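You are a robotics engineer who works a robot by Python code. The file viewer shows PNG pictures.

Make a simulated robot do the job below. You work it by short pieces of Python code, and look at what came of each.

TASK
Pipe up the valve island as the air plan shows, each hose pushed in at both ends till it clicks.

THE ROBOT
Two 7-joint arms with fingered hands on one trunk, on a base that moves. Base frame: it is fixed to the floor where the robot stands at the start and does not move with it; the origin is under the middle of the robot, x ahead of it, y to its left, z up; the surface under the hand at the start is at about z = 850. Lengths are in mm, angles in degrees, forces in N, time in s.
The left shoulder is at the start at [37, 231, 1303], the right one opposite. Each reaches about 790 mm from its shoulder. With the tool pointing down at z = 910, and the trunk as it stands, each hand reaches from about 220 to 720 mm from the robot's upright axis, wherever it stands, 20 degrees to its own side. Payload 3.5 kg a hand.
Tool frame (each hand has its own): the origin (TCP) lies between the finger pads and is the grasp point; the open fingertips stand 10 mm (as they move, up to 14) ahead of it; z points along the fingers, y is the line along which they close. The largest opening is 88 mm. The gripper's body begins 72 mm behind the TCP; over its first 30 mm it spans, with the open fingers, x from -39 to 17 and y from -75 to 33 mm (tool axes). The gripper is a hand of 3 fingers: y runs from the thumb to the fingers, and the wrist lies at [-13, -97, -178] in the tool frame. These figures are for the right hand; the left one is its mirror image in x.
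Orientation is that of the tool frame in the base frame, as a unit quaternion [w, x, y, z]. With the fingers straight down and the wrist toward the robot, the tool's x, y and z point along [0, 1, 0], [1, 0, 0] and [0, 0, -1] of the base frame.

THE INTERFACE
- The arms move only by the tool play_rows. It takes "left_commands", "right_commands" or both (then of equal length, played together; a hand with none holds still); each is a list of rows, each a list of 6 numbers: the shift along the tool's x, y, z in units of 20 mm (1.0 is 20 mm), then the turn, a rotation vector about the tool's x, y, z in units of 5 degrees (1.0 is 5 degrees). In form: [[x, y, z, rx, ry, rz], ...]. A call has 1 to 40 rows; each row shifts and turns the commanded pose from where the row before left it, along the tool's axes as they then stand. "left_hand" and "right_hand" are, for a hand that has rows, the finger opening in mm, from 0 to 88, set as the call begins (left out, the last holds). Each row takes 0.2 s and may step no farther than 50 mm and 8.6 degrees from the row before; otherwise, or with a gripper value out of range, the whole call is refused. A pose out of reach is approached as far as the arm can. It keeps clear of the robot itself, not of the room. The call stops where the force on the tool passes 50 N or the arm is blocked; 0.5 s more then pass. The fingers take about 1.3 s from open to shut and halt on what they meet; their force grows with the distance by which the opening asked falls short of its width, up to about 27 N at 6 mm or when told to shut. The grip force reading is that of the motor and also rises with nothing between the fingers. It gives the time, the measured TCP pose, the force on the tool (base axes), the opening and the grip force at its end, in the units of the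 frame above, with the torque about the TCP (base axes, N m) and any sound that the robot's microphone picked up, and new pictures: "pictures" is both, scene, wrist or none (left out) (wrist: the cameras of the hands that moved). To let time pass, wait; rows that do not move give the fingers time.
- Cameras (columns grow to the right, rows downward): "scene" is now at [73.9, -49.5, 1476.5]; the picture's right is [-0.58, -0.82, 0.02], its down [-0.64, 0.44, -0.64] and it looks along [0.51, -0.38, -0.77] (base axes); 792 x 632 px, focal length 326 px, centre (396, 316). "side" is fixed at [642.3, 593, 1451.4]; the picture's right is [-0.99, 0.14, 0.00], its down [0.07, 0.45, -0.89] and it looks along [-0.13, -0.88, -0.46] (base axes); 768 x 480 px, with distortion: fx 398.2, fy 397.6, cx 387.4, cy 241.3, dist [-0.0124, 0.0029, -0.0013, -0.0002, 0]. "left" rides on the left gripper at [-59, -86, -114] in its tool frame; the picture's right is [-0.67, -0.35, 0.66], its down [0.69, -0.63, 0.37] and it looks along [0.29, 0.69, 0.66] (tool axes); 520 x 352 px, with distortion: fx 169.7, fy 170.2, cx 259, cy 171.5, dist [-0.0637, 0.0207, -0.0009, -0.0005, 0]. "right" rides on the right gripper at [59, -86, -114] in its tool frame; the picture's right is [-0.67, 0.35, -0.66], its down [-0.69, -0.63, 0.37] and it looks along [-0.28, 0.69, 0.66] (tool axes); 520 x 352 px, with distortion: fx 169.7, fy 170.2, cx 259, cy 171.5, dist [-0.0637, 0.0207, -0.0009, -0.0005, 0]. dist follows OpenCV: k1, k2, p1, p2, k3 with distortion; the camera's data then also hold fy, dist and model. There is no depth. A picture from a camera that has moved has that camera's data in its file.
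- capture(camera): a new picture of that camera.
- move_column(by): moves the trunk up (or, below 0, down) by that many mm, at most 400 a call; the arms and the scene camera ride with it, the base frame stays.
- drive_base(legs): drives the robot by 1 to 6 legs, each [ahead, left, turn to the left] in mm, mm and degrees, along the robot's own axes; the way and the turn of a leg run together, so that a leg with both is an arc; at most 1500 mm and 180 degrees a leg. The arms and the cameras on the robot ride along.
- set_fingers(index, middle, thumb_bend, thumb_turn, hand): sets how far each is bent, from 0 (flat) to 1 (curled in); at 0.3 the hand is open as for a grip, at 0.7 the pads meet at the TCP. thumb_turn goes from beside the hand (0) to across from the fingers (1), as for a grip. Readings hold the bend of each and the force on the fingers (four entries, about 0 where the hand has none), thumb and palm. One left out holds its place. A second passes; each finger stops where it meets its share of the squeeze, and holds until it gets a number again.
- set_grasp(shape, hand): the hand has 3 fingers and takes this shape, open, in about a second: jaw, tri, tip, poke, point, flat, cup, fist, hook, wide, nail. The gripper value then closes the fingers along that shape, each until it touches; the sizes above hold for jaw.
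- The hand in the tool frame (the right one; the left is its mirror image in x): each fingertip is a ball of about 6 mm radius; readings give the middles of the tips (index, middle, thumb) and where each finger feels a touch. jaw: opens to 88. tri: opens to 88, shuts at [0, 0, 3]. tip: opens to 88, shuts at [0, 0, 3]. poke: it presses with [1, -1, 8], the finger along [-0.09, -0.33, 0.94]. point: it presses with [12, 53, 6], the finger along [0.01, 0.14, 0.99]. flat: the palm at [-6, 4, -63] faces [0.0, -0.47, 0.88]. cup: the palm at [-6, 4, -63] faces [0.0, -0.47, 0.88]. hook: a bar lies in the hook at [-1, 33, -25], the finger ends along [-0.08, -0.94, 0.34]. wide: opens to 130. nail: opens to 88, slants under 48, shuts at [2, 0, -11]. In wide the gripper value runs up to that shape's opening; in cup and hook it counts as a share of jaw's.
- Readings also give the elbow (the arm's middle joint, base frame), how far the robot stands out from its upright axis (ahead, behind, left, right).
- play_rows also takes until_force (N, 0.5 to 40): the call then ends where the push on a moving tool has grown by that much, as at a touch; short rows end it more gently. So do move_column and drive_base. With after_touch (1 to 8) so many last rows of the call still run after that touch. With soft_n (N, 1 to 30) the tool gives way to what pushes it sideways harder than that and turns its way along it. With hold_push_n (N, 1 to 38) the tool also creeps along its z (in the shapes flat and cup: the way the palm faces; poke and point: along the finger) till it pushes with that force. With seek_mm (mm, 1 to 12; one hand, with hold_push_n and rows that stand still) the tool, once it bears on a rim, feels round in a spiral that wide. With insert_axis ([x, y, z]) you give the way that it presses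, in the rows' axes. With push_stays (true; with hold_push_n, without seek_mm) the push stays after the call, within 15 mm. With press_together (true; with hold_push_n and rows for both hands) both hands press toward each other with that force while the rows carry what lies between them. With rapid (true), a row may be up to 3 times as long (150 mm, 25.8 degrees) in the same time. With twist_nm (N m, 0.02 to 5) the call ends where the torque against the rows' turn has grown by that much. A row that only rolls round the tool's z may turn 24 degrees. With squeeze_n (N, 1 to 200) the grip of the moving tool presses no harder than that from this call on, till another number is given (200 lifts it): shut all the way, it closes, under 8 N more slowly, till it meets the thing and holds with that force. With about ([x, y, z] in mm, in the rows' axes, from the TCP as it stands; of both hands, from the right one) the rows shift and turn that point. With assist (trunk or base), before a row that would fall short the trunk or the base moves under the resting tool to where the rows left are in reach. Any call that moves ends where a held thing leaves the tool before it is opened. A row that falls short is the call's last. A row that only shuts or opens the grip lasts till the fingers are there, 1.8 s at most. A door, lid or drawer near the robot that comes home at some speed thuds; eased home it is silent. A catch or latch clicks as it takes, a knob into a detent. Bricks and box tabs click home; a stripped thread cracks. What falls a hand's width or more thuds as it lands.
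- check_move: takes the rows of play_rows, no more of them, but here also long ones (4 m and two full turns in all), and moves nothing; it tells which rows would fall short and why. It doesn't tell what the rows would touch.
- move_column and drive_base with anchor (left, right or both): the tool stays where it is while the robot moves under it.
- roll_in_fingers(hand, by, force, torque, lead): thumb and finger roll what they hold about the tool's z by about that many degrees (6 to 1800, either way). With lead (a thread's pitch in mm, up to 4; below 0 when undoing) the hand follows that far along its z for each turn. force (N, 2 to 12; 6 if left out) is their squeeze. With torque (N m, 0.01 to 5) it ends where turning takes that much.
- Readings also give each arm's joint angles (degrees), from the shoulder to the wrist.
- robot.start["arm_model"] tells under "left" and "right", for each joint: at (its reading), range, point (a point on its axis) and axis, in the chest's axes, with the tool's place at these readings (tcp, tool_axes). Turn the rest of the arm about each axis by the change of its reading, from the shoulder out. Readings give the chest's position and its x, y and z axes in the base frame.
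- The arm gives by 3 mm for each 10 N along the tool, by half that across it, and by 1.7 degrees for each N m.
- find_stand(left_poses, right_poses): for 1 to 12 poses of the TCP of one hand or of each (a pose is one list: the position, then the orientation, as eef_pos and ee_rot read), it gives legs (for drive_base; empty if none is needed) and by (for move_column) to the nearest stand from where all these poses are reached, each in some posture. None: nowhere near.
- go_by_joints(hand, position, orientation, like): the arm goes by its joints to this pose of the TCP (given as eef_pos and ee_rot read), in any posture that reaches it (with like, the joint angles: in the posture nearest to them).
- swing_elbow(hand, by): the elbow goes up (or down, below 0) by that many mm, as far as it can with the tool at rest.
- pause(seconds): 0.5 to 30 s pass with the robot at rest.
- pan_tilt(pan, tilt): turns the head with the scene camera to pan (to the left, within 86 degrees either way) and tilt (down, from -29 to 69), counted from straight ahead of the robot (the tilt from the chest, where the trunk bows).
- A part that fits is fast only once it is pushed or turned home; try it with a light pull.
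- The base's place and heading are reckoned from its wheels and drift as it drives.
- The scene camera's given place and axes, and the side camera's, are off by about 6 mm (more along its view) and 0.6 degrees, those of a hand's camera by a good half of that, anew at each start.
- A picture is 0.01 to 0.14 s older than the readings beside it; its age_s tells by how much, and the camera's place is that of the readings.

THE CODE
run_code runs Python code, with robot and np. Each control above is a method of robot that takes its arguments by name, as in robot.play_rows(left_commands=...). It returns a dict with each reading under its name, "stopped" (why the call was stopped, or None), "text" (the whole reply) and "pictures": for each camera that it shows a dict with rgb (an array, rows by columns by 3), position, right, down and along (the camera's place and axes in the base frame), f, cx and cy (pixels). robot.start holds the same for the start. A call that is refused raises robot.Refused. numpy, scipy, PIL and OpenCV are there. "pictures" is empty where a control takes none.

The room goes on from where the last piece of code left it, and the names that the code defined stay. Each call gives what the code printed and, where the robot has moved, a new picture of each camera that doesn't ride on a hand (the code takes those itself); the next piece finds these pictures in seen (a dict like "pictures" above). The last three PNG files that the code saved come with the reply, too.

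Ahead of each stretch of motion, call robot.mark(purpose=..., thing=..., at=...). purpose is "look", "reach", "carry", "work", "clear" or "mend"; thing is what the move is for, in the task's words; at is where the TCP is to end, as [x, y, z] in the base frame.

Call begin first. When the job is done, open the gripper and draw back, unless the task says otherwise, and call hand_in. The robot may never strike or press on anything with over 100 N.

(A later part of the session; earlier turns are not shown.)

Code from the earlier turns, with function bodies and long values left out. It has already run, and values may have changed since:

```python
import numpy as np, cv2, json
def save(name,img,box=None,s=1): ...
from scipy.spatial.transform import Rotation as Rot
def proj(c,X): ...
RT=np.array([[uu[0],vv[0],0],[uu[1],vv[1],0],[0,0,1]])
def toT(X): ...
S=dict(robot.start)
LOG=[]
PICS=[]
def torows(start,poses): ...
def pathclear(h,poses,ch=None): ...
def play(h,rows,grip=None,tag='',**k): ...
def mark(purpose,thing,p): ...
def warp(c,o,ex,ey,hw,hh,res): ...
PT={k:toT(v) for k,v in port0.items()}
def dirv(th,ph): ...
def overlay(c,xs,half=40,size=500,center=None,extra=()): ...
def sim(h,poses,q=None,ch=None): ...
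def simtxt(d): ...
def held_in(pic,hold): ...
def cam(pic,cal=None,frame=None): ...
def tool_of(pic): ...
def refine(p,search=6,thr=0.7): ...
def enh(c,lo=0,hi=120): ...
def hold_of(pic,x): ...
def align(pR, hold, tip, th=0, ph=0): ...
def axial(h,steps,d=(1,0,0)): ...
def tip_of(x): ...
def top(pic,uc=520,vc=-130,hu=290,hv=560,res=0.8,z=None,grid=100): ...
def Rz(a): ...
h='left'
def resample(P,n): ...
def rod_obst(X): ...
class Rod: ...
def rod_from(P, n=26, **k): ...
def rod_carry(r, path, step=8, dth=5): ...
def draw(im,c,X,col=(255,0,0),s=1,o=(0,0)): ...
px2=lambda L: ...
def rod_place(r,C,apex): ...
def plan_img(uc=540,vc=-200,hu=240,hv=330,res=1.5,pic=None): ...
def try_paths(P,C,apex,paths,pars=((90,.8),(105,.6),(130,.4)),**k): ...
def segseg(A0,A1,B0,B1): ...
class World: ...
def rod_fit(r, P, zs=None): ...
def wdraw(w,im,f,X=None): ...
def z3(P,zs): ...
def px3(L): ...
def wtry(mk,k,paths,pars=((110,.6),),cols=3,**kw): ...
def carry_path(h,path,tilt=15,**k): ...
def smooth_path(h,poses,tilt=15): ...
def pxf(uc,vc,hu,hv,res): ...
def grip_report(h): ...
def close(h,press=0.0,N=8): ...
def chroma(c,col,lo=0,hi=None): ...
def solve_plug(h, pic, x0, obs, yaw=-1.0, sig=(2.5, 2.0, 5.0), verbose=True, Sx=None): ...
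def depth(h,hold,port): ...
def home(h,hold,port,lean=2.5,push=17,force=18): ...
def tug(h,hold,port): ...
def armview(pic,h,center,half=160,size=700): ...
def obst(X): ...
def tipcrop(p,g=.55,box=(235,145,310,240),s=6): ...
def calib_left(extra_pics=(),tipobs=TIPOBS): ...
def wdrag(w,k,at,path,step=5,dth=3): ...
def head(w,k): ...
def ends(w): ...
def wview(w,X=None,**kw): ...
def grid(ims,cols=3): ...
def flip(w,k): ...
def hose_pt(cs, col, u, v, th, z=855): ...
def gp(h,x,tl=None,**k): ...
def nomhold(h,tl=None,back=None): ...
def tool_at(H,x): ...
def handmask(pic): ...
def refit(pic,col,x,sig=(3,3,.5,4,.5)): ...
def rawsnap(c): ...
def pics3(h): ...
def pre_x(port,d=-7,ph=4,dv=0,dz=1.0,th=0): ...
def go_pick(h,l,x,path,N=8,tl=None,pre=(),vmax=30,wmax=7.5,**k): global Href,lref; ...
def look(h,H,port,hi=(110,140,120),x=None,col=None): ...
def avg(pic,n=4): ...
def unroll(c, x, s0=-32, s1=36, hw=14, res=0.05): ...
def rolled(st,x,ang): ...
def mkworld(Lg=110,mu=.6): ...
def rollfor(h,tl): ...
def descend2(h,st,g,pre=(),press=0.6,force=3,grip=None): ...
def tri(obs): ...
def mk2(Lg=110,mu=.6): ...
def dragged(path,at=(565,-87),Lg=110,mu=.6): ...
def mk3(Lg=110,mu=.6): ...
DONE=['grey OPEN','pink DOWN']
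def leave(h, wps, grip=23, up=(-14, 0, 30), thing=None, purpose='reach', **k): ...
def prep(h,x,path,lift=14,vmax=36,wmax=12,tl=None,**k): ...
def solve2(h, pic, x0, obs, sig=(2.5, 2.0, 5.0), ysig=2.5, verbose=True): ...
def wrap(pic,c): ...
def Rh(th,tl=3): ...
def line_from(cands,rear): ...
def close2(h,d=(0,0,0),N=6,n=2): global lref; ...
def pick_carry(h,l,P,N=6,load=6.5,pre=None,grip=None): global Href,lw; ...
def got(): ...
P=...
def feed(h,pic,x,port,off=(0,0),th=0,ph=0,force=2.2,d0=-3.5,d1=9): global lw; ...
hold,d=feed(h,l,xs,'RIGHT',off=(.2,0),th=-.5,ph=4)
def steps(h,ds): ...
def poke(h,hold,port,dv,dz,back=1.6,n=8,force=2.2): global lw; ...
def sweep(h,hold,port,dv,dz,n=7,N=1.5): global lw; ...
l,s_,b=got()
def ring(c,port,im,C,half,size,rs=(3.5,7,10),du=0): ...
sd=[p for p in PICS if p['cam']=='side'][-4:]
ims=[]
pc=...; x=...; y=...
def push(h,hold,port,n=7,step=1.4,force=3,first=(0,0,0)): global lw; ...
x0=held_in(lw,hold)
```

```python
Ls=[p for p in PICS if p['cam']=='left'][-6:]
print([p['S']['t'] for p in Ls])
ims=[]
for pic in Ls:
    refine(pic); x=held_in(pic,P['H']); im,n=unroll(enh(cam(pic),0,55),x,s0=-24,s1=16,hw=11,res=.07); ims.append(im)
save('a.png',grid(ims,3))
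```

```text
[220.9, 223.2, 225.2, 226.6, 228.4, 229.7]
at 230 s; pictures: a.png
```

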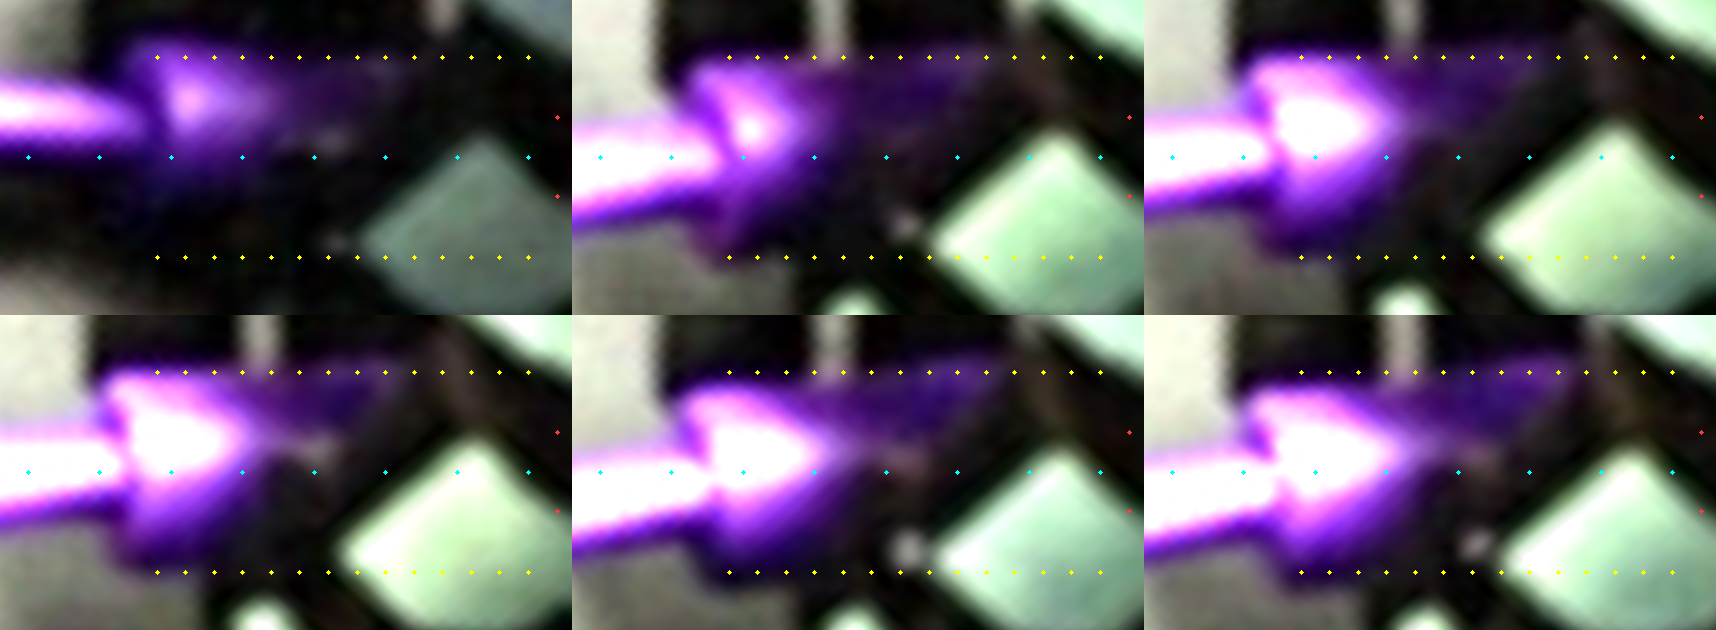

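```python
l=lw; tipn=PT['RIGHT']+[-1.4,0.5,3.3]; xs=np.r_[tipn-28*dirv(2.5,12.5),2.5,12.5]; hold=hold_of(l,xs); print(hold)
st=tool_of(l); ds=[(-3.2,.4,2.2,11.5),(-3.2,0,0,10),(-2.2,0,0,9.8),(-1,0,0,9.8),(.3,0,0,9.8),(1.6,0,0,9.8),(3,0,.0,9.8),(4.4,0,0,9.8)]
poses=[align(st,hold,PT['RIGHT']+d[:3],2,d[3]) for d in ds]; print(simtxt(sim(h,poses)),pathclear(h,poses))
r=play(h,torows(st,poses),until_force=2.4,pictures='wrist'); lw=wrap(r['pictures'][h],h); refine(lw); x0=held_in(lw,hold); print((tip_of(x0)-PT['RIGHT']).round(1)); grip_report(h)
save('b.png',np.hstack([overlay(enh(cam(lw),0,110),[x0],30,700,center=x0[:3],extra=[(PT['RIGHT'],3.5)])]))
```

```text
{'C': array([ 4.1, -1.3,  2.4]), 'a': array([ 1. ,  0. , -0.1])}
err 0.000 arm 17(row 7) hand -4 self 245 limit 39 q4min 58 q6min 56 dq 1 end [54, 51, -44, 59, -111, 58, 128] ((-5, 'island', 0), (-5, 'island', 0))
left T [ 675.5 -374.2  901.6] q [  53.   51.  -44.   58. -111.   58.  127.] elbow [ 489.  -49. 1113.] F [-0.8  0.4 -0.8] w 5.7 gf 5.7 t 231.6
   {'left_touch': [[-4.5, 5.2, 3.3], [9.6, 6.3, 4.2], [0.2, -8.3, 3.3]], "left joints allow a turn about the tool's z of": [30.0, -20.0], 'the left wrist leant on something, up to 28 N': ''}
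[-0.3 -0.8  1.9]
  F [3.2, 2.8, 6.6] tips [[-4.9, 9.6, 3.3], [9.3, 9.8, 3.8], [0.1, -12.0, 2.3]] touch-tip [[0.4, -4.4, 0.0], [0.3, -3.5, 0.4], [0.1, 3.7, 1.0]]
at 232 s; pictures: scene, side, b.png
```

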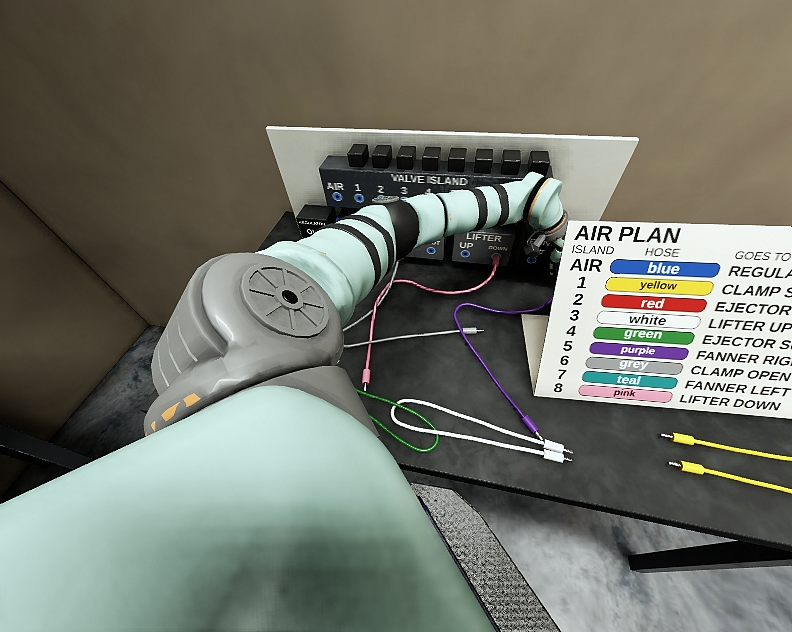

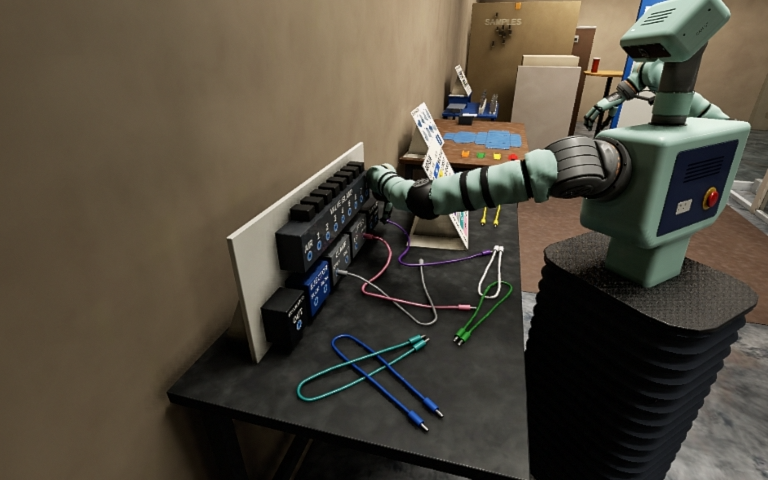

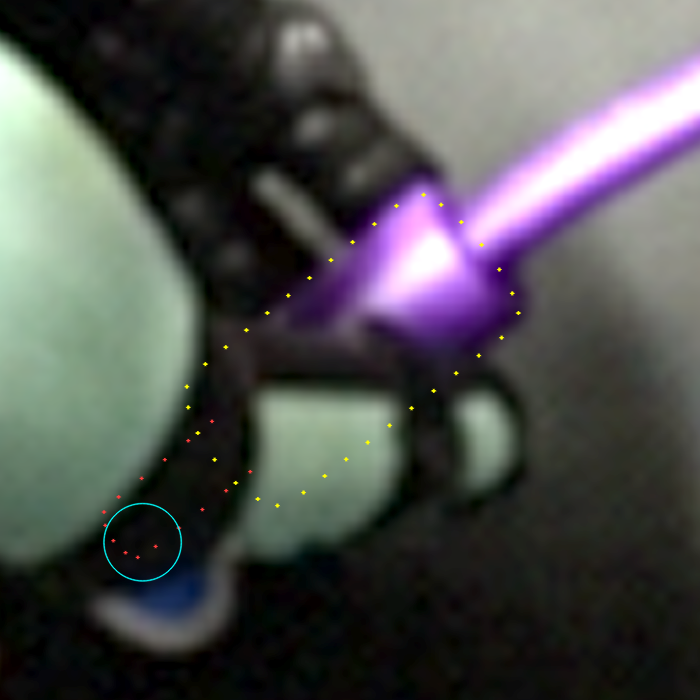

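```python
l=lw; cmd=poses[-1]; act=tool_of(l); print(cmd[0].round(1),act[0].round(1),np.degrees(Rot.from_matrix(act[1]@cmd[1].T).as_rotvec()).round(1))
rear=x0[:3]-13*dirv(x0[3],x0[4])+[0,0,.2]; tipn=PT['RIGHT']+[-0.3,-.2,0]; a=(tipn-rear)/np.linalg.norm(tipn-rear)
xs=np.r_[rear+13*a,np.degrees(np.arctan2(a[1],a[0])),np.degrees(np.arcsin(a[2]))]; print(xs.round(1)); hold=hold_of(l,xs)
lean=lambda R:np.degrees(np.arcsin(R[0,2]))
print('lean',lean(act[1]),lean(cmd[1]), pathclear(h,[act]))
ds=[(-.3,xs[4]+2),(0.6,xs[4]+3.5),(1.8,xs[4]+4),(3,xs[4]+4),(4.2,xs[4]+4),(5.4,xs[4]+4)]
new=[align(act,hold,PT['RIGHT']+[d,0,0],xs[3],ph) for d,ph in ds]
for p in new: print(p[0].round(1),round(lean(p[1]),1),pathclear(h,[p]))
```

```text
[ 680.4 -375.1  900. ] [ 675.6 -375.8  901.8] [-0.1 -0.1 -0.3]
[ 680.  -374.   899.5    2.6    7. ]
lean 6.943045617237137 6.832210824414459 ((0, 'island', 0), (0, 'island', 0))
[ 675.4 -375.6  900.7] 8.9 ((6, 'island', 0), (6, 'island', 0))
[ 676.4 -375.6  899.8] 10.4 ((10, 'island', 0), (10, 'island', 0))
[ 677.6 -375.6  899.6] 10.9 ((10, 'island', 0), (10, 'island', 0))
[ 678.8 -375.6  899.6] 10.9 ((9, 'island', 0), (9, 'island', 0))
[ 680.  -375.6  899.6] 10.9 ((8, 'island', 0), (8, 'island', 0))
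[ 681.2 -375.6  899.6] 10.9 ((6, 'island', 0), (6, 'island', 0))
at 232 s; pictures: none, as the robot has not moved
```

```python
def safe(h,poses,m=3):
    c=pathclear(h,poses); ok=c[0][0]>=m
    if not ok: print('NOT CLEAR',c)
    return ok
ds=[(-.3,0,2.2),(0.6,0.1,3.2),(1.8,.4,3.4),(3,.7,3.5),(4.2,1,3.6),(5.4,1.2,3.7)]
new=[align(act,hold,PT['RIGHT']+[d,0,z],xs[3],xs[4]+dp) for d,z,dp in ds]
if safe(h,new):
    mark('mend','purple hose into FANNER RIGHT',new[-1][0])
    r=play(h,torows(cmd,new),until_force=3.2,pictures='wrist'); lw=wrap(r['pictures'][h],h); refine(lw); x0=held_in(lw,hold); print((tip_of(x0)-PT['RIGHT']).round(1)); grip_report(h)
    save('b.png',np.hstack([overlay(enh(cam(lw),0,110),[x0],30,700,center=x0[:3],extra=[(PT['RIGHT'],3.5)])]))
```

```text
left T [ 675.3 -374.3  899.7] q [  52.   53.  -44.   64. -114.   55.  132.] elbow [ 491.  -38. 1115.] F [-0.1  0.4 -0.5] w 5.2 gf 6.2 t 232.7
  STOPPED stopped in row 3 (left hand): the force on the tool changed by as much as was asked; the commanded pose now lies on the row's line, as far along as the tool got
   {'left_touch': [[-5.0, 6.1, 2.6], [9.9, 5.5, 4.4], [0.4, -7.7, 2.3]], "left joints allow a turn about the tool's z of": [40.0, -20.0], 'the left wrist leant on something, up to 26 N': '', 'stopped in row 3 (left hand)': "the force on the tool changed by as much as was asked; the commanded pose now lies on the row's line, as far along as the tool got"}
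[ 0.8  0.7 -0.3]
  F [3.1, 3.2, 6.6] tips [[-4.9, 9.6, 3.3], [9.3, 9.8, 3.8], [0.1, -12.0, 2.3]] touch-tip [[-0.1, -3.5, -0.7], [0.6, -4.3, 0.6], [0.3, 4.3, 0.0]]
at 233 s; pictures: scene, side, b.png
```

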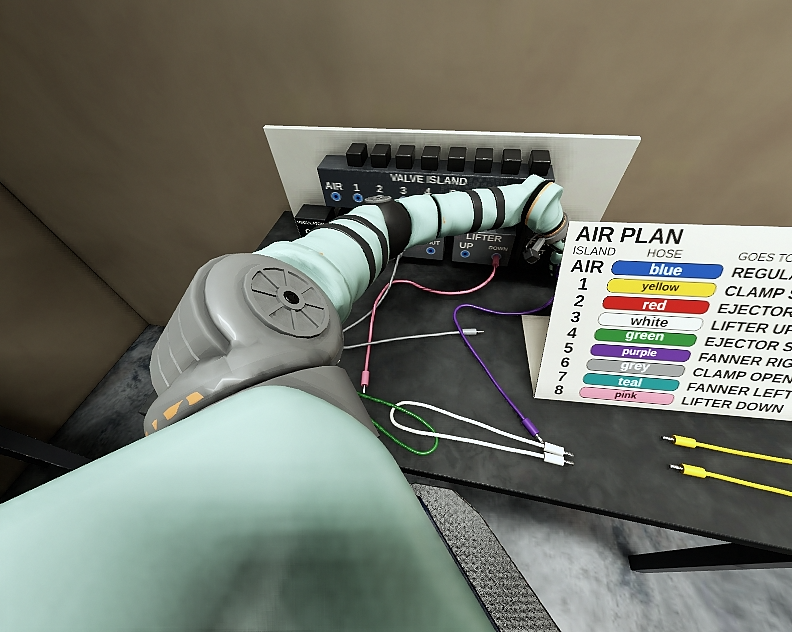

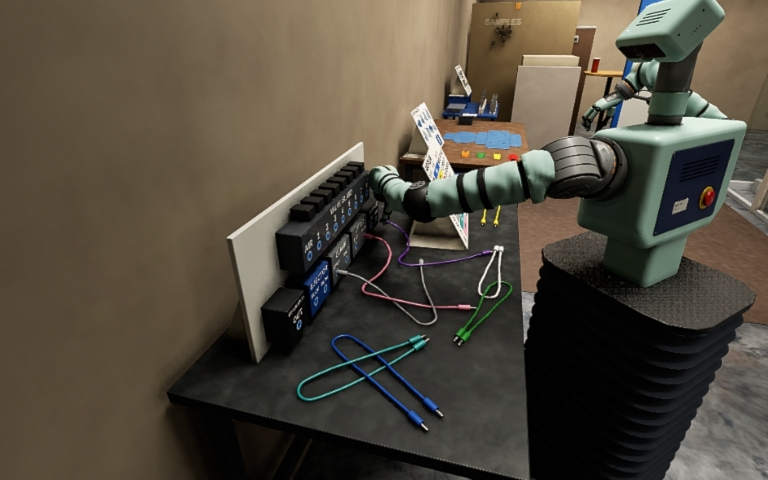

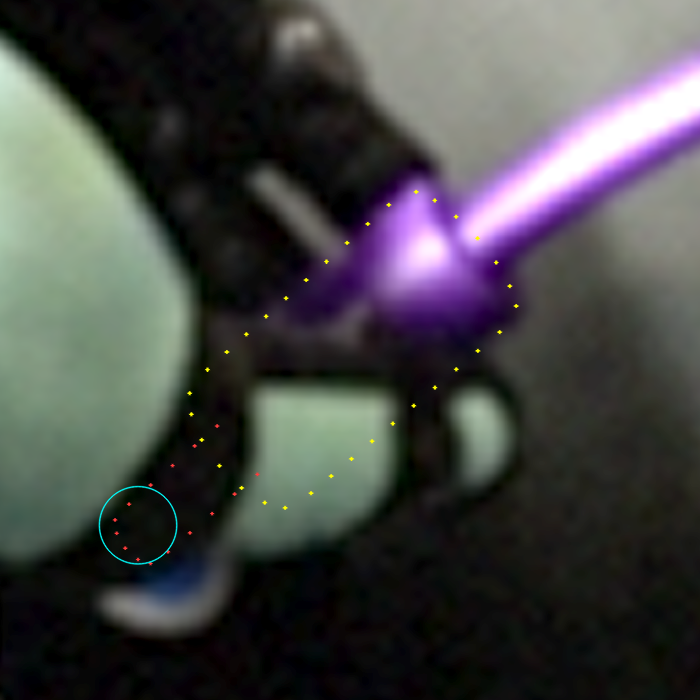

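```python
Ls=[p for p in PICS if p['cam']=='left'][-8:]; print([p['S']['t'] for p in Ls])
Xr=PT['RIGHT']+[-42.5,0,-3]
ims=[]
for pic in Ls[2:]:
    c=cam(pic); im=np.ascontiguousarray(np.clip(warp(enh(c,0,150),Xr+[6,0,0],[1,0,0],[0,-.62,-.78] if 0 else np.cross([1,0,0],(Xr-c['position'])/np.linalg.norm(np.cross([1,0,0],Xr-c['position']))),16,12,.06),0,255).astype(np.uint8))
    for s in range(-8,22,2): cv2.circle(im,(int((s-6+16)/.06),int(12/.06)),2,(0,255,255) if s else (255,0,0),-1)
    cv2.putText(im,str(pic['S']['t']),(5,20),0,.6,(255,255,0),2); ims.append(im)
save('a.png',grid(ims,3))
```

```text
[220.9, 223.2, 225.2, 226.6, 228.4, 229.7, 231.6, 232.7]
at 233 s; pictures: a.png
```

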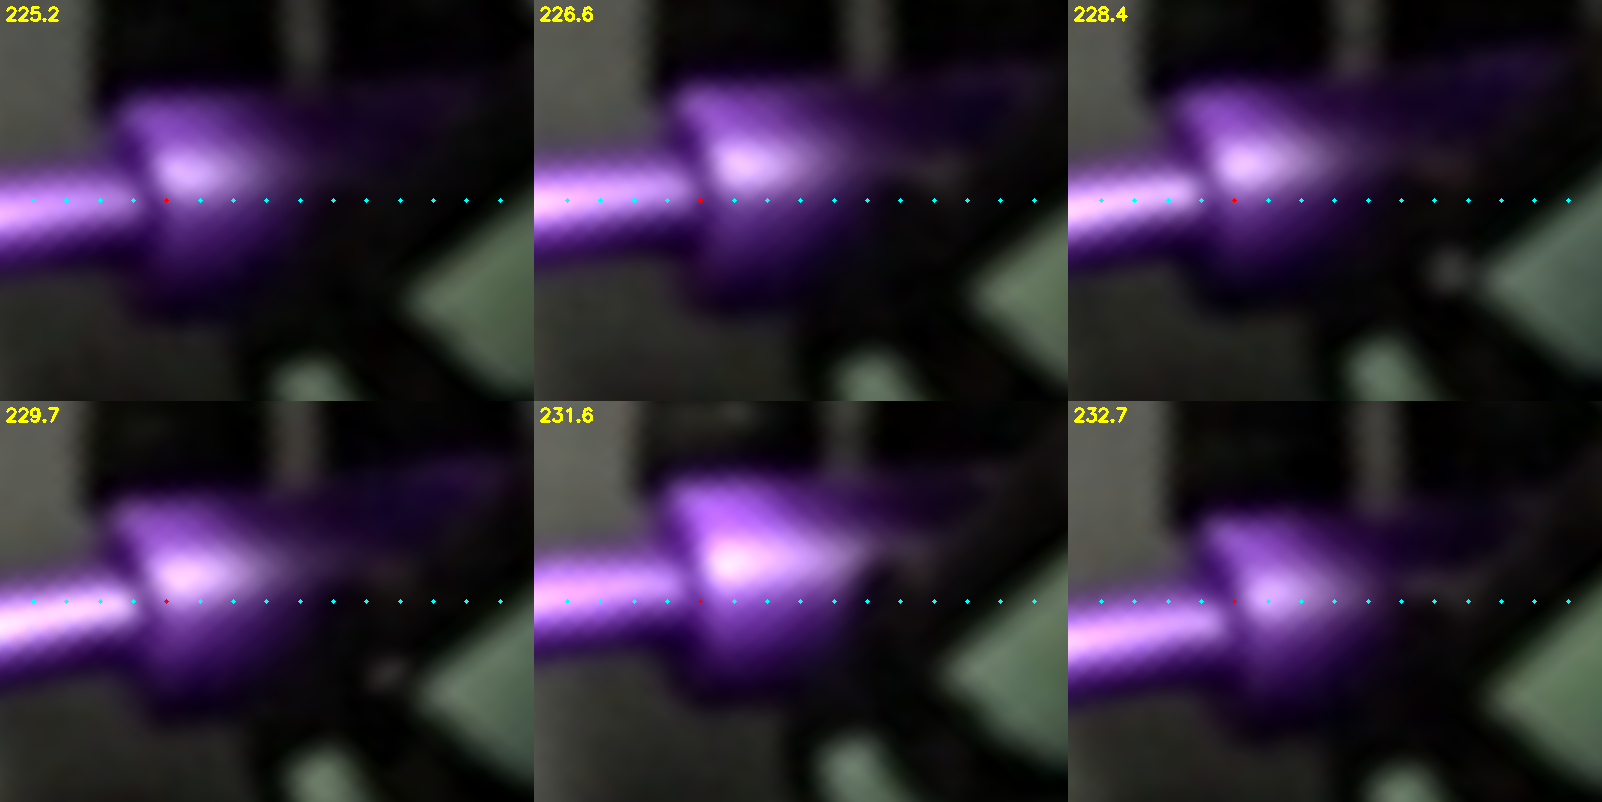

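```python
st=tool_of(lw); ds=[(1.3,0,.3,.3),(.8,0,1.2,.7),(.8,0,1.3,1.1),(1,0,1.2,1.5),(1.5,0,.5,1.9),(1.5,0,0,2.3),(1.5,0,0,2.7)]
p=st[0].copy(); new=[]
for d in ds: p=p+d[:3]; new.append((p.copy(),Rot.from_euler('y',-d[3],degrees=True).as_matrix()@st[1]))
print([round(lean(q[1]),1) for q in new])
if safe(h,new,4):
    mark('work','purple hose into FANNER RIGHT',new[-1][0])
    r=play(h,torows(st,new),until_force=7,pictures='wrist'); lw=wrap(r['pictures'][h],h); refine(lw); x0=held_in(lw,hold); print((tip_of(x0)-PT['RIGHT']).round(1)); grip_report(h)
    xr=np.r_[x0[0],PT['RIGHT'][1:],0,0]
    save('b.png',np.hstack([overlay(enh(cam(lw),0,110),[x0],30,600,center=x0[:3],extra=[(PT['RIGHT'],3.5)]),overlay(enh(cam(lw),0,110),[xr],30,600,center=x0[:3],extra=[(PT['RIGHT'],3.5)])]))
```

```text
[np.float64(9.9), np.float64(10.3), np.float64(10.7), np.float64(11.1), np.float64(11.5), np.float64(11.9), np.float64(12.3)]
left T [ 681.2 -376.2  906. ] q [  52.   53.  -44.   65. -116.   54.  134.] elbow [ 490.  -36. 1117.] F [-4.1  0.5 -1. ] w 6.9 gf 6.0 t 235.0
  STOPPED stopped in row 7 (left hand): the force on the tool changed by as much as was asked; the commanded pose now lies on the row's line, as far along as the tool got
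   {'left_touch': [[-5.2, 6.8, 2.5], [9.8, 5.9, 3.4], [-1.7, -7.6, 3.6]], "left joints allow a turn about the tool's z of": [40.0, -20.0], 'stopped in row 7 (left hand)': "the force on the tool changed by as much as was asked; the commanded pose now lies on the row's line, as far along as the tool got"}
[ 4.7 -0.9  6.7]
  F [2.9, 2.5, 7.3] tips [[-4.9, 9.6, 3.3], [9.3, 10.4, 2.6], [-0.3, -12.5, 3.6]] touch-tip [[-0.3, -2.8, -0.8], [0.5, -4.5, 0.8], [-1.4, 4.9, 0.0]]
at 235 s; pictures: scene, side, b.png
```

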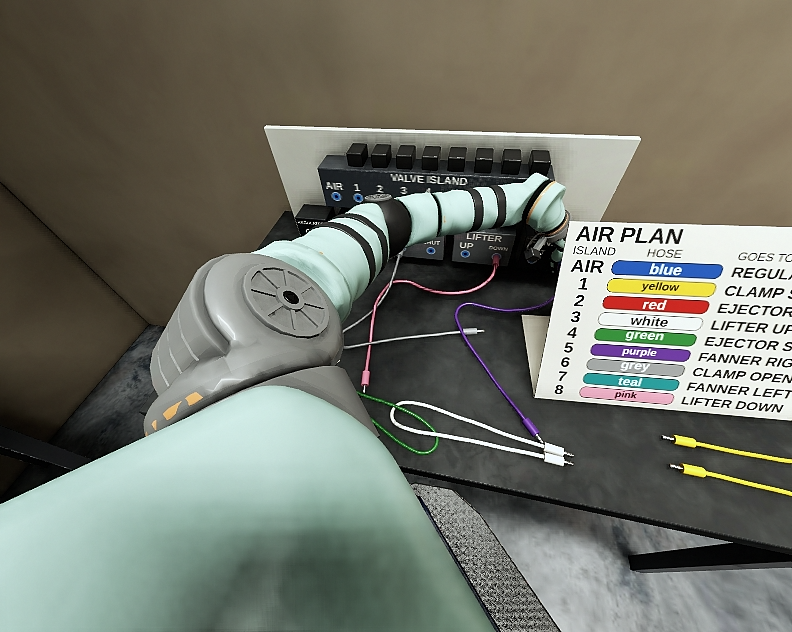

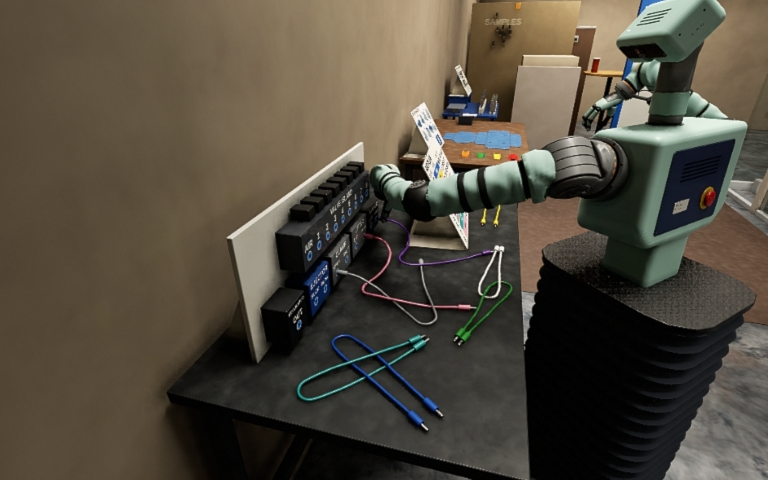

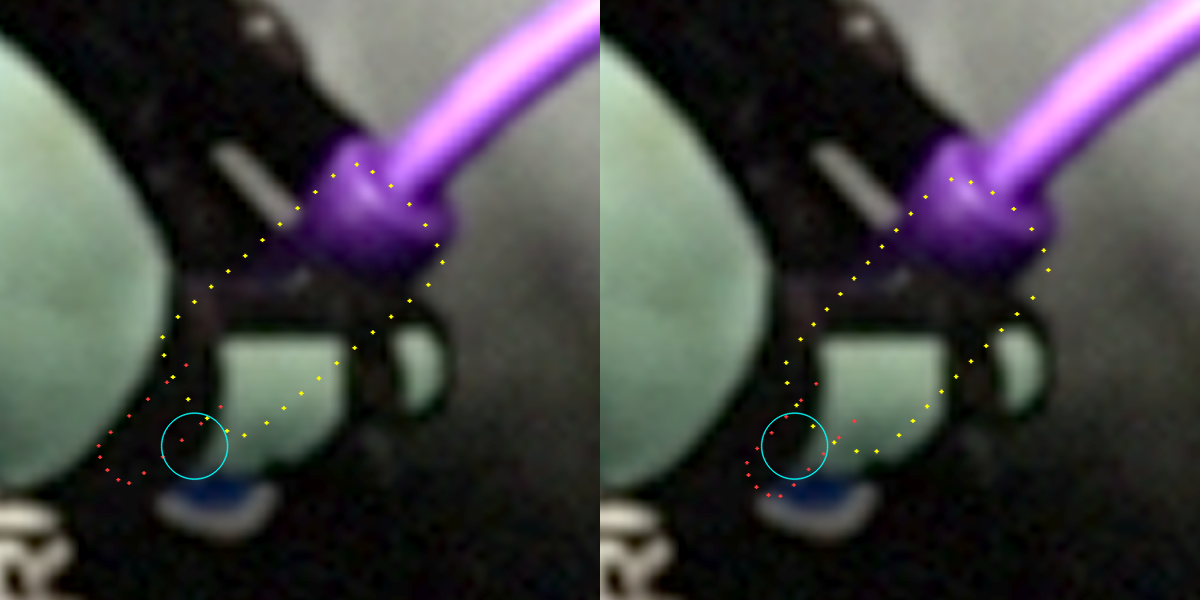

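```python
def press(h,pic,port,dist,lean_to,dv=0,dz=0,N=18,force=22,n=None,m=4):
    global lw
    st=tool_of(pic); n=n or int(np.ceil(dist/3.3)); dl=max(0,lean_to-lean(st[1])); fs=[(0.03,.3)]+[((i+1)/n,min(1,.3+.7*(i+1)/(n-.9))) for i in range(n)]
    new=[(st[0]+np.array([dist*f,dv*g,dz*g]),Rot.from_euler('y',-dl*g,degrees=True).as_matrix()@st[1]) for f,g in fs]
    if not safe(h,new,m): return None
    r=play(h,torows(st,new),until_force=force,squeeze_n=N,grip=0,pictures='wrist'); lw=wrap(r['pictures'][h],h); grip_report(h); print('heard',r.get('heard')); return r.get('heard')
def tug(h):
    global lw
    F0=np.array(S[h+'_ft_force'])@RT; back=max(0,-F0[0])*.42+2.6
    r=play(h,axial(h,[-back*.55,-back*.45,0,0]),pictures='wrist'); lw=wrap(r['pictures'][h],h); F=np.array(S[h+'_mean force'])@RT; print('  pull',F.round(1),r.get('heard')); return F
def seatview(h,port,hi=110):
    refine(lw); xr=np.r_[PT[port]+[-14.5,0,0],0,0]; save('b.png',overlay(enh(cam(lw),0,hi),[xr],30,500,center=xr[:3],extra=[(PT[port],3.5)]))
hd=press(h,lw,'RIGHT',15,16.5,dv=1.0,dz=0)
if hd: tug(h)
seatview(h,'RIGHT')
```

```text
NOT CLEAR ((1, 'low', 6), (1, 'low', 6))
at 235 s; pictures: b.png
```

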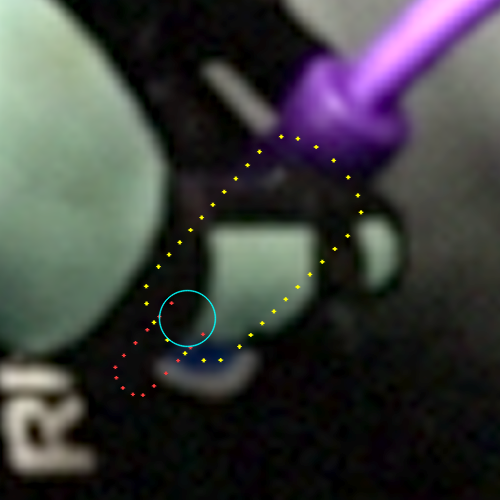

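```python
def wristclear(h,poses):
    o=[]
    for p,R in poses:
        w=p+R@[13 if h=='left' else -13,-97,-178]; d=np.array([max(708.5-w[0],0),max(-311-w[1],w[1]-153,0),max(998-w[2],w[2]-1092,0)]); o.append(np.linalg.norm(d)-49)
    return min(o)
def safe(h,poses,m=4):
    c=pathclear(h,poses); w=wristclear(h,poses); ok=w>=m and (c[0][0]>=m or (c[0][1]=='low' and c[0][0]>=-2))
    print('  clear',c[0],'wrist',round(w,1),'' if ok else 'NOT CLEAR'); return ok
hd=press(h,lw,'RIGHT',15,16.5,dv=1.0,dz=0)
if hd: tug(h)
seatview(h,'RIGHT')
```

```text
clear (1, 'low', 6) wrist 7.5 
left T [ 688.9 -374.9  905.5] q [  52.   53.  -45.   65. -119.   51.  135.] elbow [ 493.  -38. 1117.] F [-16.1   2.9   1.2] w 7.6 gf 18.3 t 236.7
   {'left_touch': [[-4.8, 6.4, 2.7], [7.8, 5.2, 4.3], [-4.1, -8.4, 2.9]], "left joints allow a turn about the tool's z of": [40.0, -20.0]}
  F [10.6, 6.4, 21.1] tips [[-5.2, 9.1, 2.6], [8.3, 8.7, 3.5], [-4.9, -10.6, 3.1]] touch-tip [[0.4, -2.7, 0.1], [-0.5, -3.5, 0.8], [0.8, 2.2, -0.2]]
heard None
at 237 s; pictures: scene, side, b.png
```

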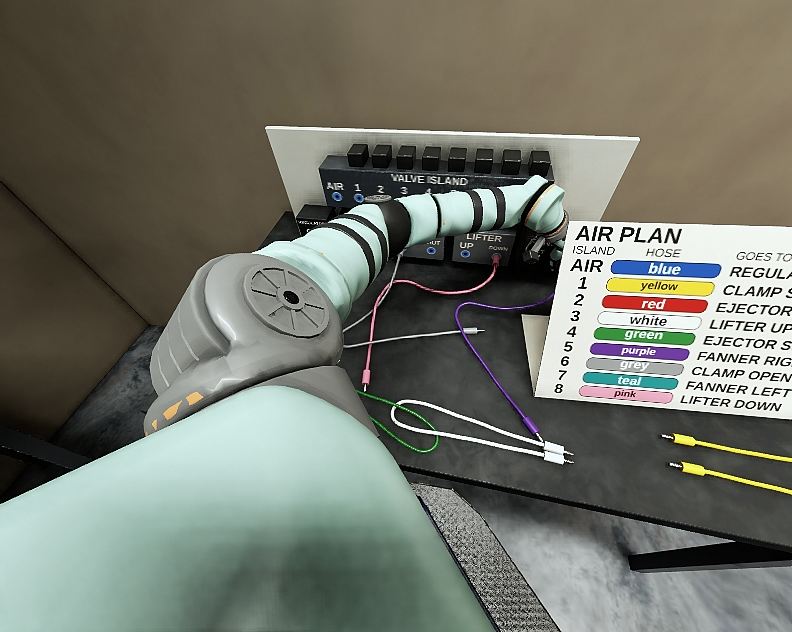

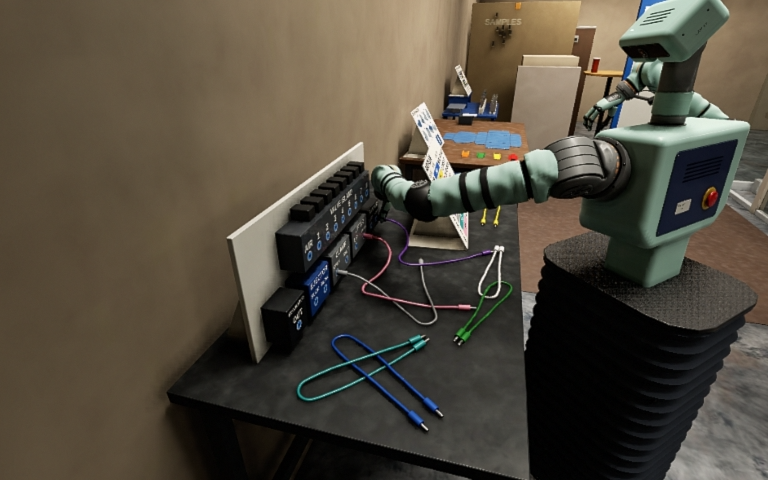

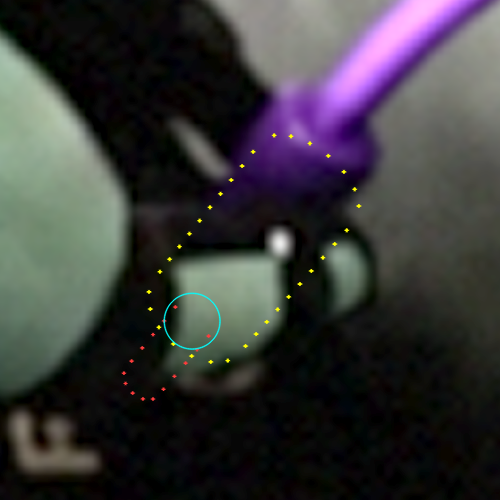

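```python
mark('work','purple hose into FANNER RIGHT',PT['RIGHT']-[27,0,-3])
r=play(h,steps(h,[(-7,0,0),(-.5,0,0),(-4,.3,0),(-3.8,.3,0)]),grip=18,pictures='wrist'); lw=wrap(r['pictures'][h],h); grip_report(h); refine(lw)
xr=np.r_[PT['RIGHT']+[-21.5,0,0],0,0]; save('b.png',overlay(enh(cam(lw),0,110),[xr],30,600,center=xr[:3],extra=[(PT['RIGHT'],3.5)])); print(tool_of(lw)[0].round(1),hold_of(lw,xr))
```

```text
left T [ 682.4 -372.1  904. ] q [  50.   54.  -45.   70. -122.   51.  139.] elbow [ 490.  -26. 1111.] F [-0.8 -0.2  0.1] w 19.1 gf 0.1 t 238.0
   {"left joints allow a turn about the tool's z of": [50.0, -20.0]}
  F [0.0, 0.0, 0.1] tips [[-4.9, 14.3, 3.2], [8.2, 15.5, 3.0], [-2.3, -15.8, 2.0]] touch-tip [None, None, None]
[ 682.5 -373.8  905. ] {'C': array([ 3.1, -1. ,  3.1]), 'a': array([1. , 0.1, 0.3])}
at 238 s; pictures: scene, side, b.png
```

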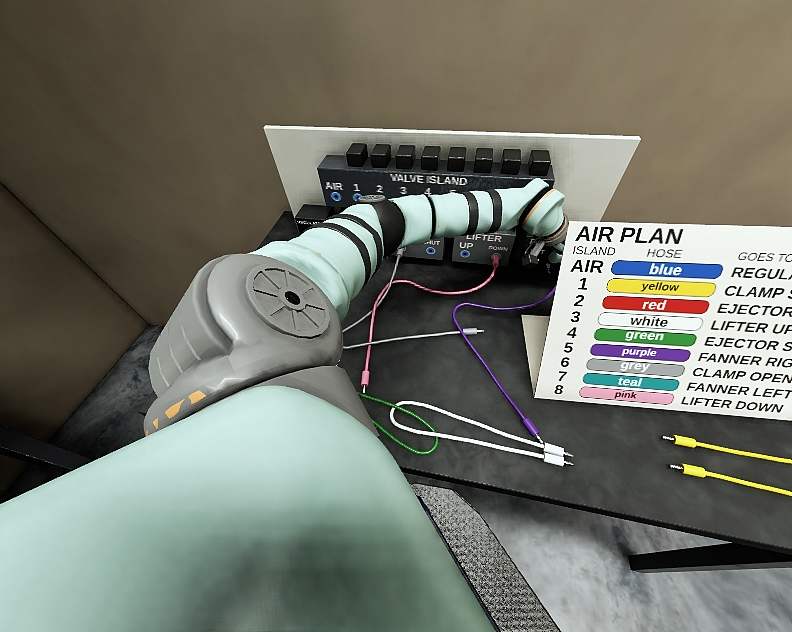

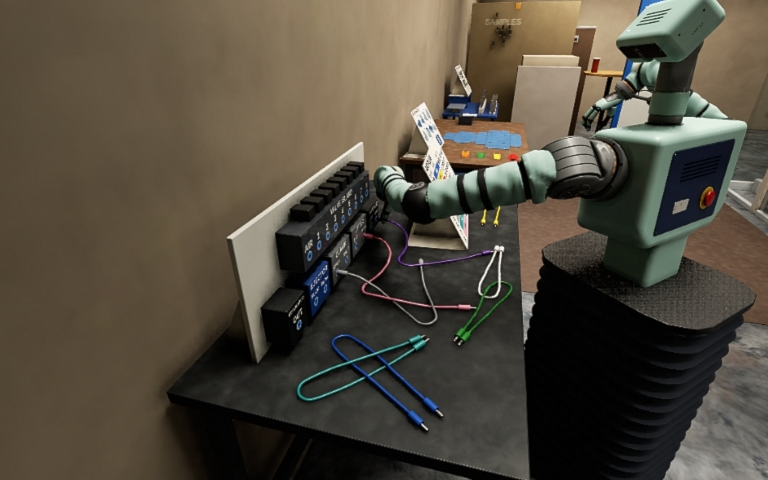

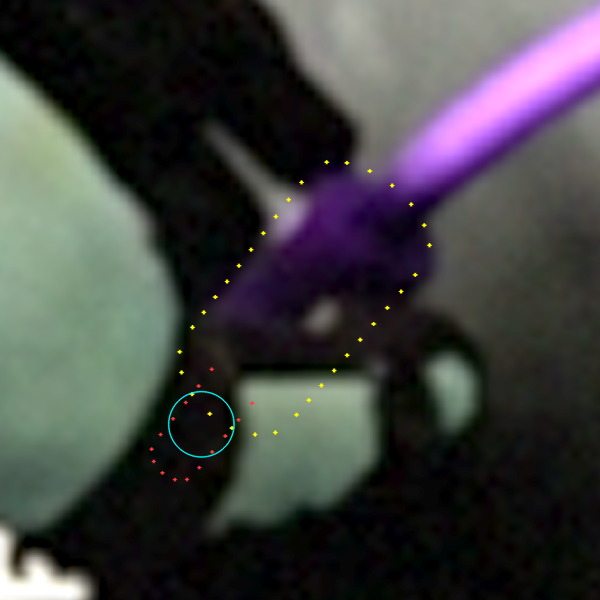

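```python
st=tool_of(lw); R1=Rz(-2.5)@st[1]; p1=st[0]+[-1,.4,.3]
new=[(p1,R1)]*3+[(p1+[d,0,0],R1) for d in (3.3,6.6,9.9,13)]
if safe(h,new):
    r=play(h,torows(st,new),grip=0,squeeze_n=20,until_force=23,pictures='wrist'); lw=wrap(r['pictures'][h],h); grip_report(h); hd=r.get('heard'); print('heard',hd)
    if hd: tug(h)
    seatview(h,'RIGHT')
```

```text
clear (4, 'low', 6) wrist 5.1 
left T [ 685.8 -373.7  907.1] q [  52.   53.  -44.   65. -117.   52.  131.] elbow [ 492.  -34. 1115.] F [-17.1  -0.6  -0.6] w 9.0 gf 19.4 t 239.9
   {'left_touch': [[-1.1, 6.7, 2.3], [7.7, 6.4, 4.2], [-3.0, -6.5, 1.5]], "left joints allow a turn about the tool's z of": [40.0, -30.0]}
  F [14.2, 6.7, 20.7] tips [[-0.3, 9.5, 3.5], [9.1, 8.9, 2.8], [-2.5, -11.5, 1.4]] touch-tip [[-0.8, -2.8, -1.2], [-1.4, -2.5, 1.4], [-0.5, 5.0, 0.1]]
heard None
at 240 s; pictures: scene, side, b.png
```

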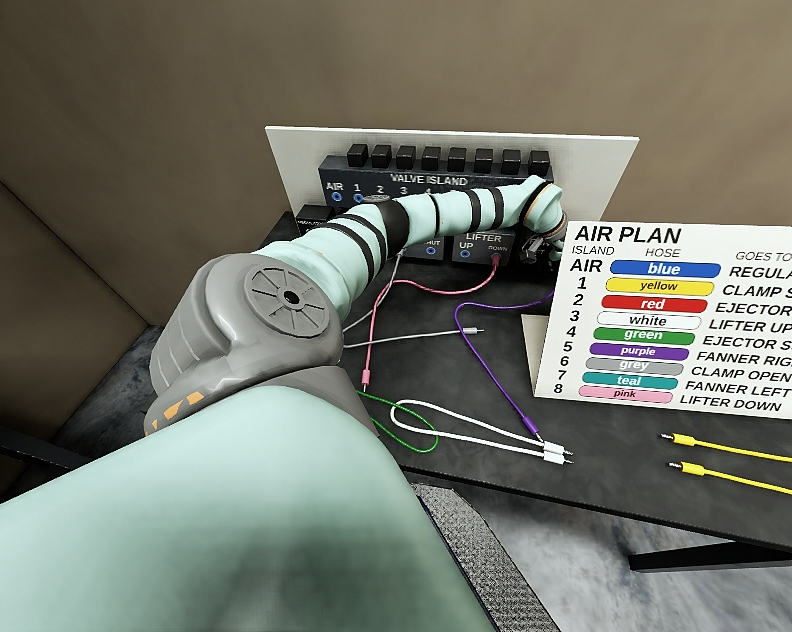

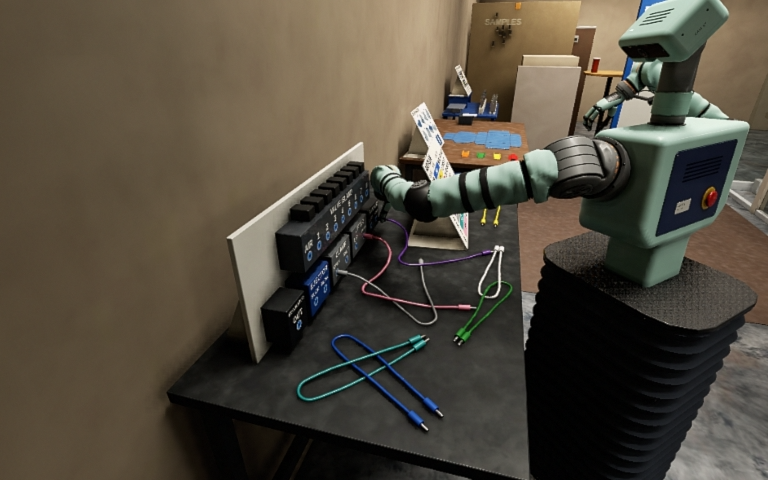

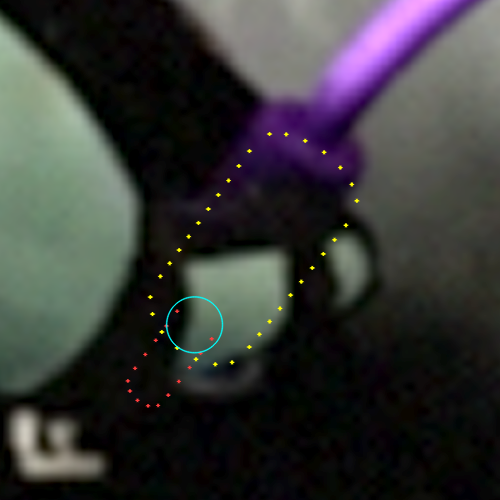

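```python
cmd=new[-1]; Ry=lambda a:Rot.from_euler('y',-a,degrees=True).as_matrix()
new=[(cmd[0]+[d,0,-.15*d],Ry(a)@cmd[1]) for d,a in ((3,1.4),(6,2.6))]
print(wristclear(h,new))
if wristclear(h,new)>4:
    r=play(h,torows(cmd,new),grip=0,squeeze_n=25,until_force=12,pictures='wrist'); lw=wrap(r['pictures'][h],h); grip_report(h); hd=r.get('heard'); print('heard',hd)
    if hd: tug(h)
    seatview(h,'RIGHT')
```

```text
6.281688502084762
left T [ 692.4 -374.   905.6] q [  51.   53.  -45.   65. -119.   50.  132.] elbow [ 491.  -37. 1114.] F [-14.7   2.5   3.4] w 7.3 gf 25.2 t 240.9
   {'left_touch': [[-6.8, 6.4, 2.8], [11.0, 5.3, 4.6], [-3.7, -8.1, 1.7]], "left joints allow a turn about the tool's z of": [40.0, -30.0], 'heard': 'snap'}
  F [15.7, 10.9, 26.7] tips [[-7.2, 9.1, 3.1], [9.1, 7.7, 1.9], [-4.0, -10.5, 2.3]] touch-tip [[0.4, -2.7, -0.3], [1.9, -2.4, 2.7], [0.3, 2.4, -0.6]]
heard snap
left T [ 690.2 -372.   907.6] q [  50.   54.  -45.   68. -121.   49.  134.] elbow [ 491.  -26. 1115.] F [0.  0.2 3.9] w 7.4 gf 25.4 t 241.8
   {'left_mean force': [0.01, -0.03, 3.87], 'left_touch': [[-6.3, 6.1, 3.1], [9.6, 6.6, 4.7], [-3.2, -8.0, 1.8]], 'right_mean force': [-0.16, 0.04, 0.52], "left joints allow a turn about the tool's z of": [50.0, -20.0]}
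  pull [ 0.  -0.   3.9] None
at 242 s; pictures: scene, side, b.png
```

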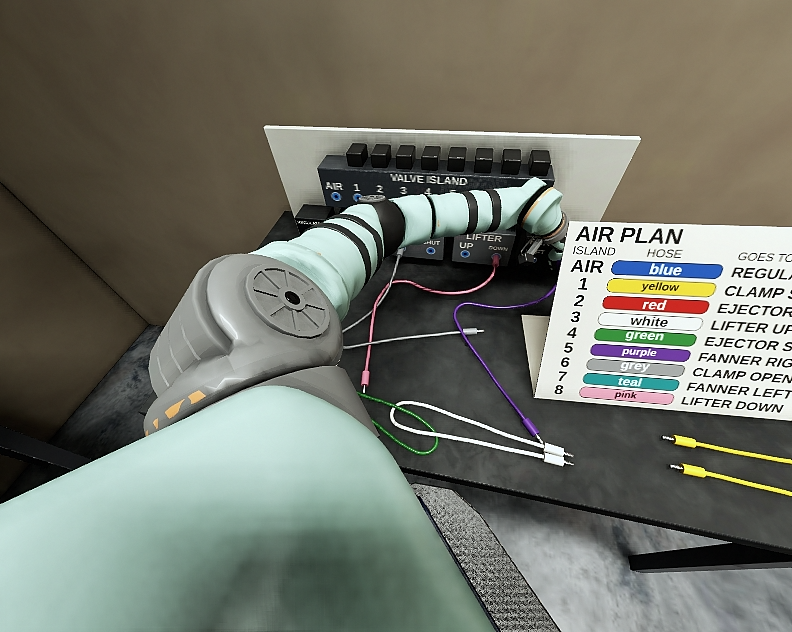

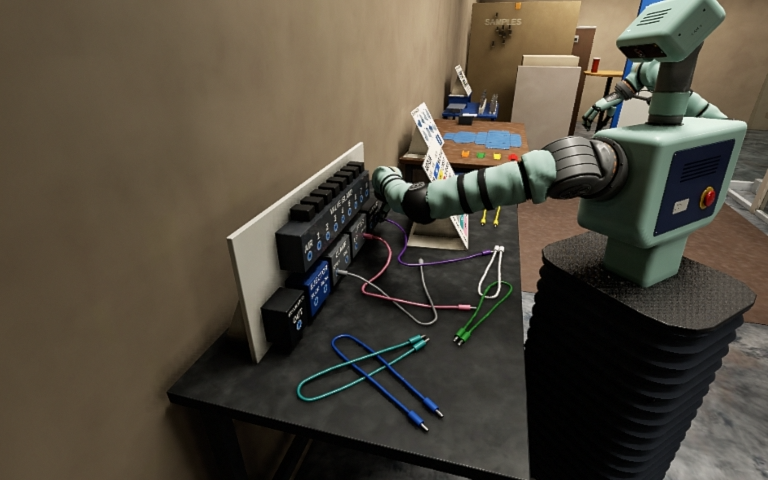

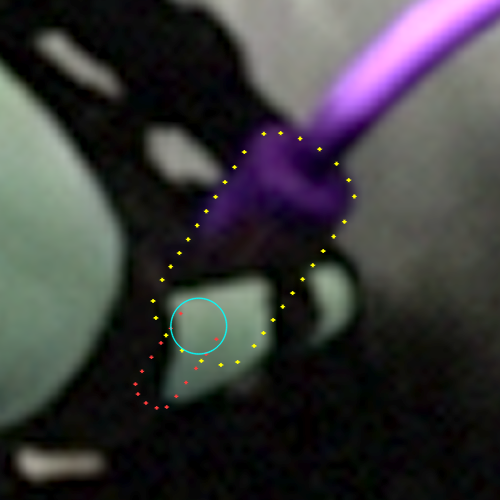

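```python
def tug(h,extra=3.5):
    global lw
    F0=np.array(S[h+'_ft_force'])@RT; back=max(0,-F0[0])*.55+extra
    r=play(h,axial(h,[-back*.55,-back*.45,0,0]),pictures='wrist'); lw=wrap(r['pictures'][h],h); F=np.array(S[h+'_mean force'])@RT; print('  pull',F.round(1),r.get('heard')); return F
F=tug(h,4.5); DONE.append('purple RIGHT')
b=avg(rawsnap('side'),4)
save('a.png',top(b,500,170,230,220,0.45,grid=50)); seatview(h,'RIGHT')
```

```text
left T [ 690.  -372.3  905.4] q [  50.   55.  -45.   69. -122.   49.  136.] elbow [ 494.  -25. 1115.] F [ 7.6 -0.4  3.1] w 7.4 gf 24.5 t 242.7
   {'left_mean force': [6.42, -3.45, 3.29], 'left_touch': [[-6.7, 6.7, 3.1], [10.7, 5.4, 4.0], [-2.1, -7.3, 1.9]], 'right_mean force': [0.25, 0.12, 0.2], "left joints allow a turn about the tool's z of": [50.0, -20.0]}
  pull [ 7.3 -0.6  3.3] None
at 243 s; pictures: scene, side, a.png, b.png
```

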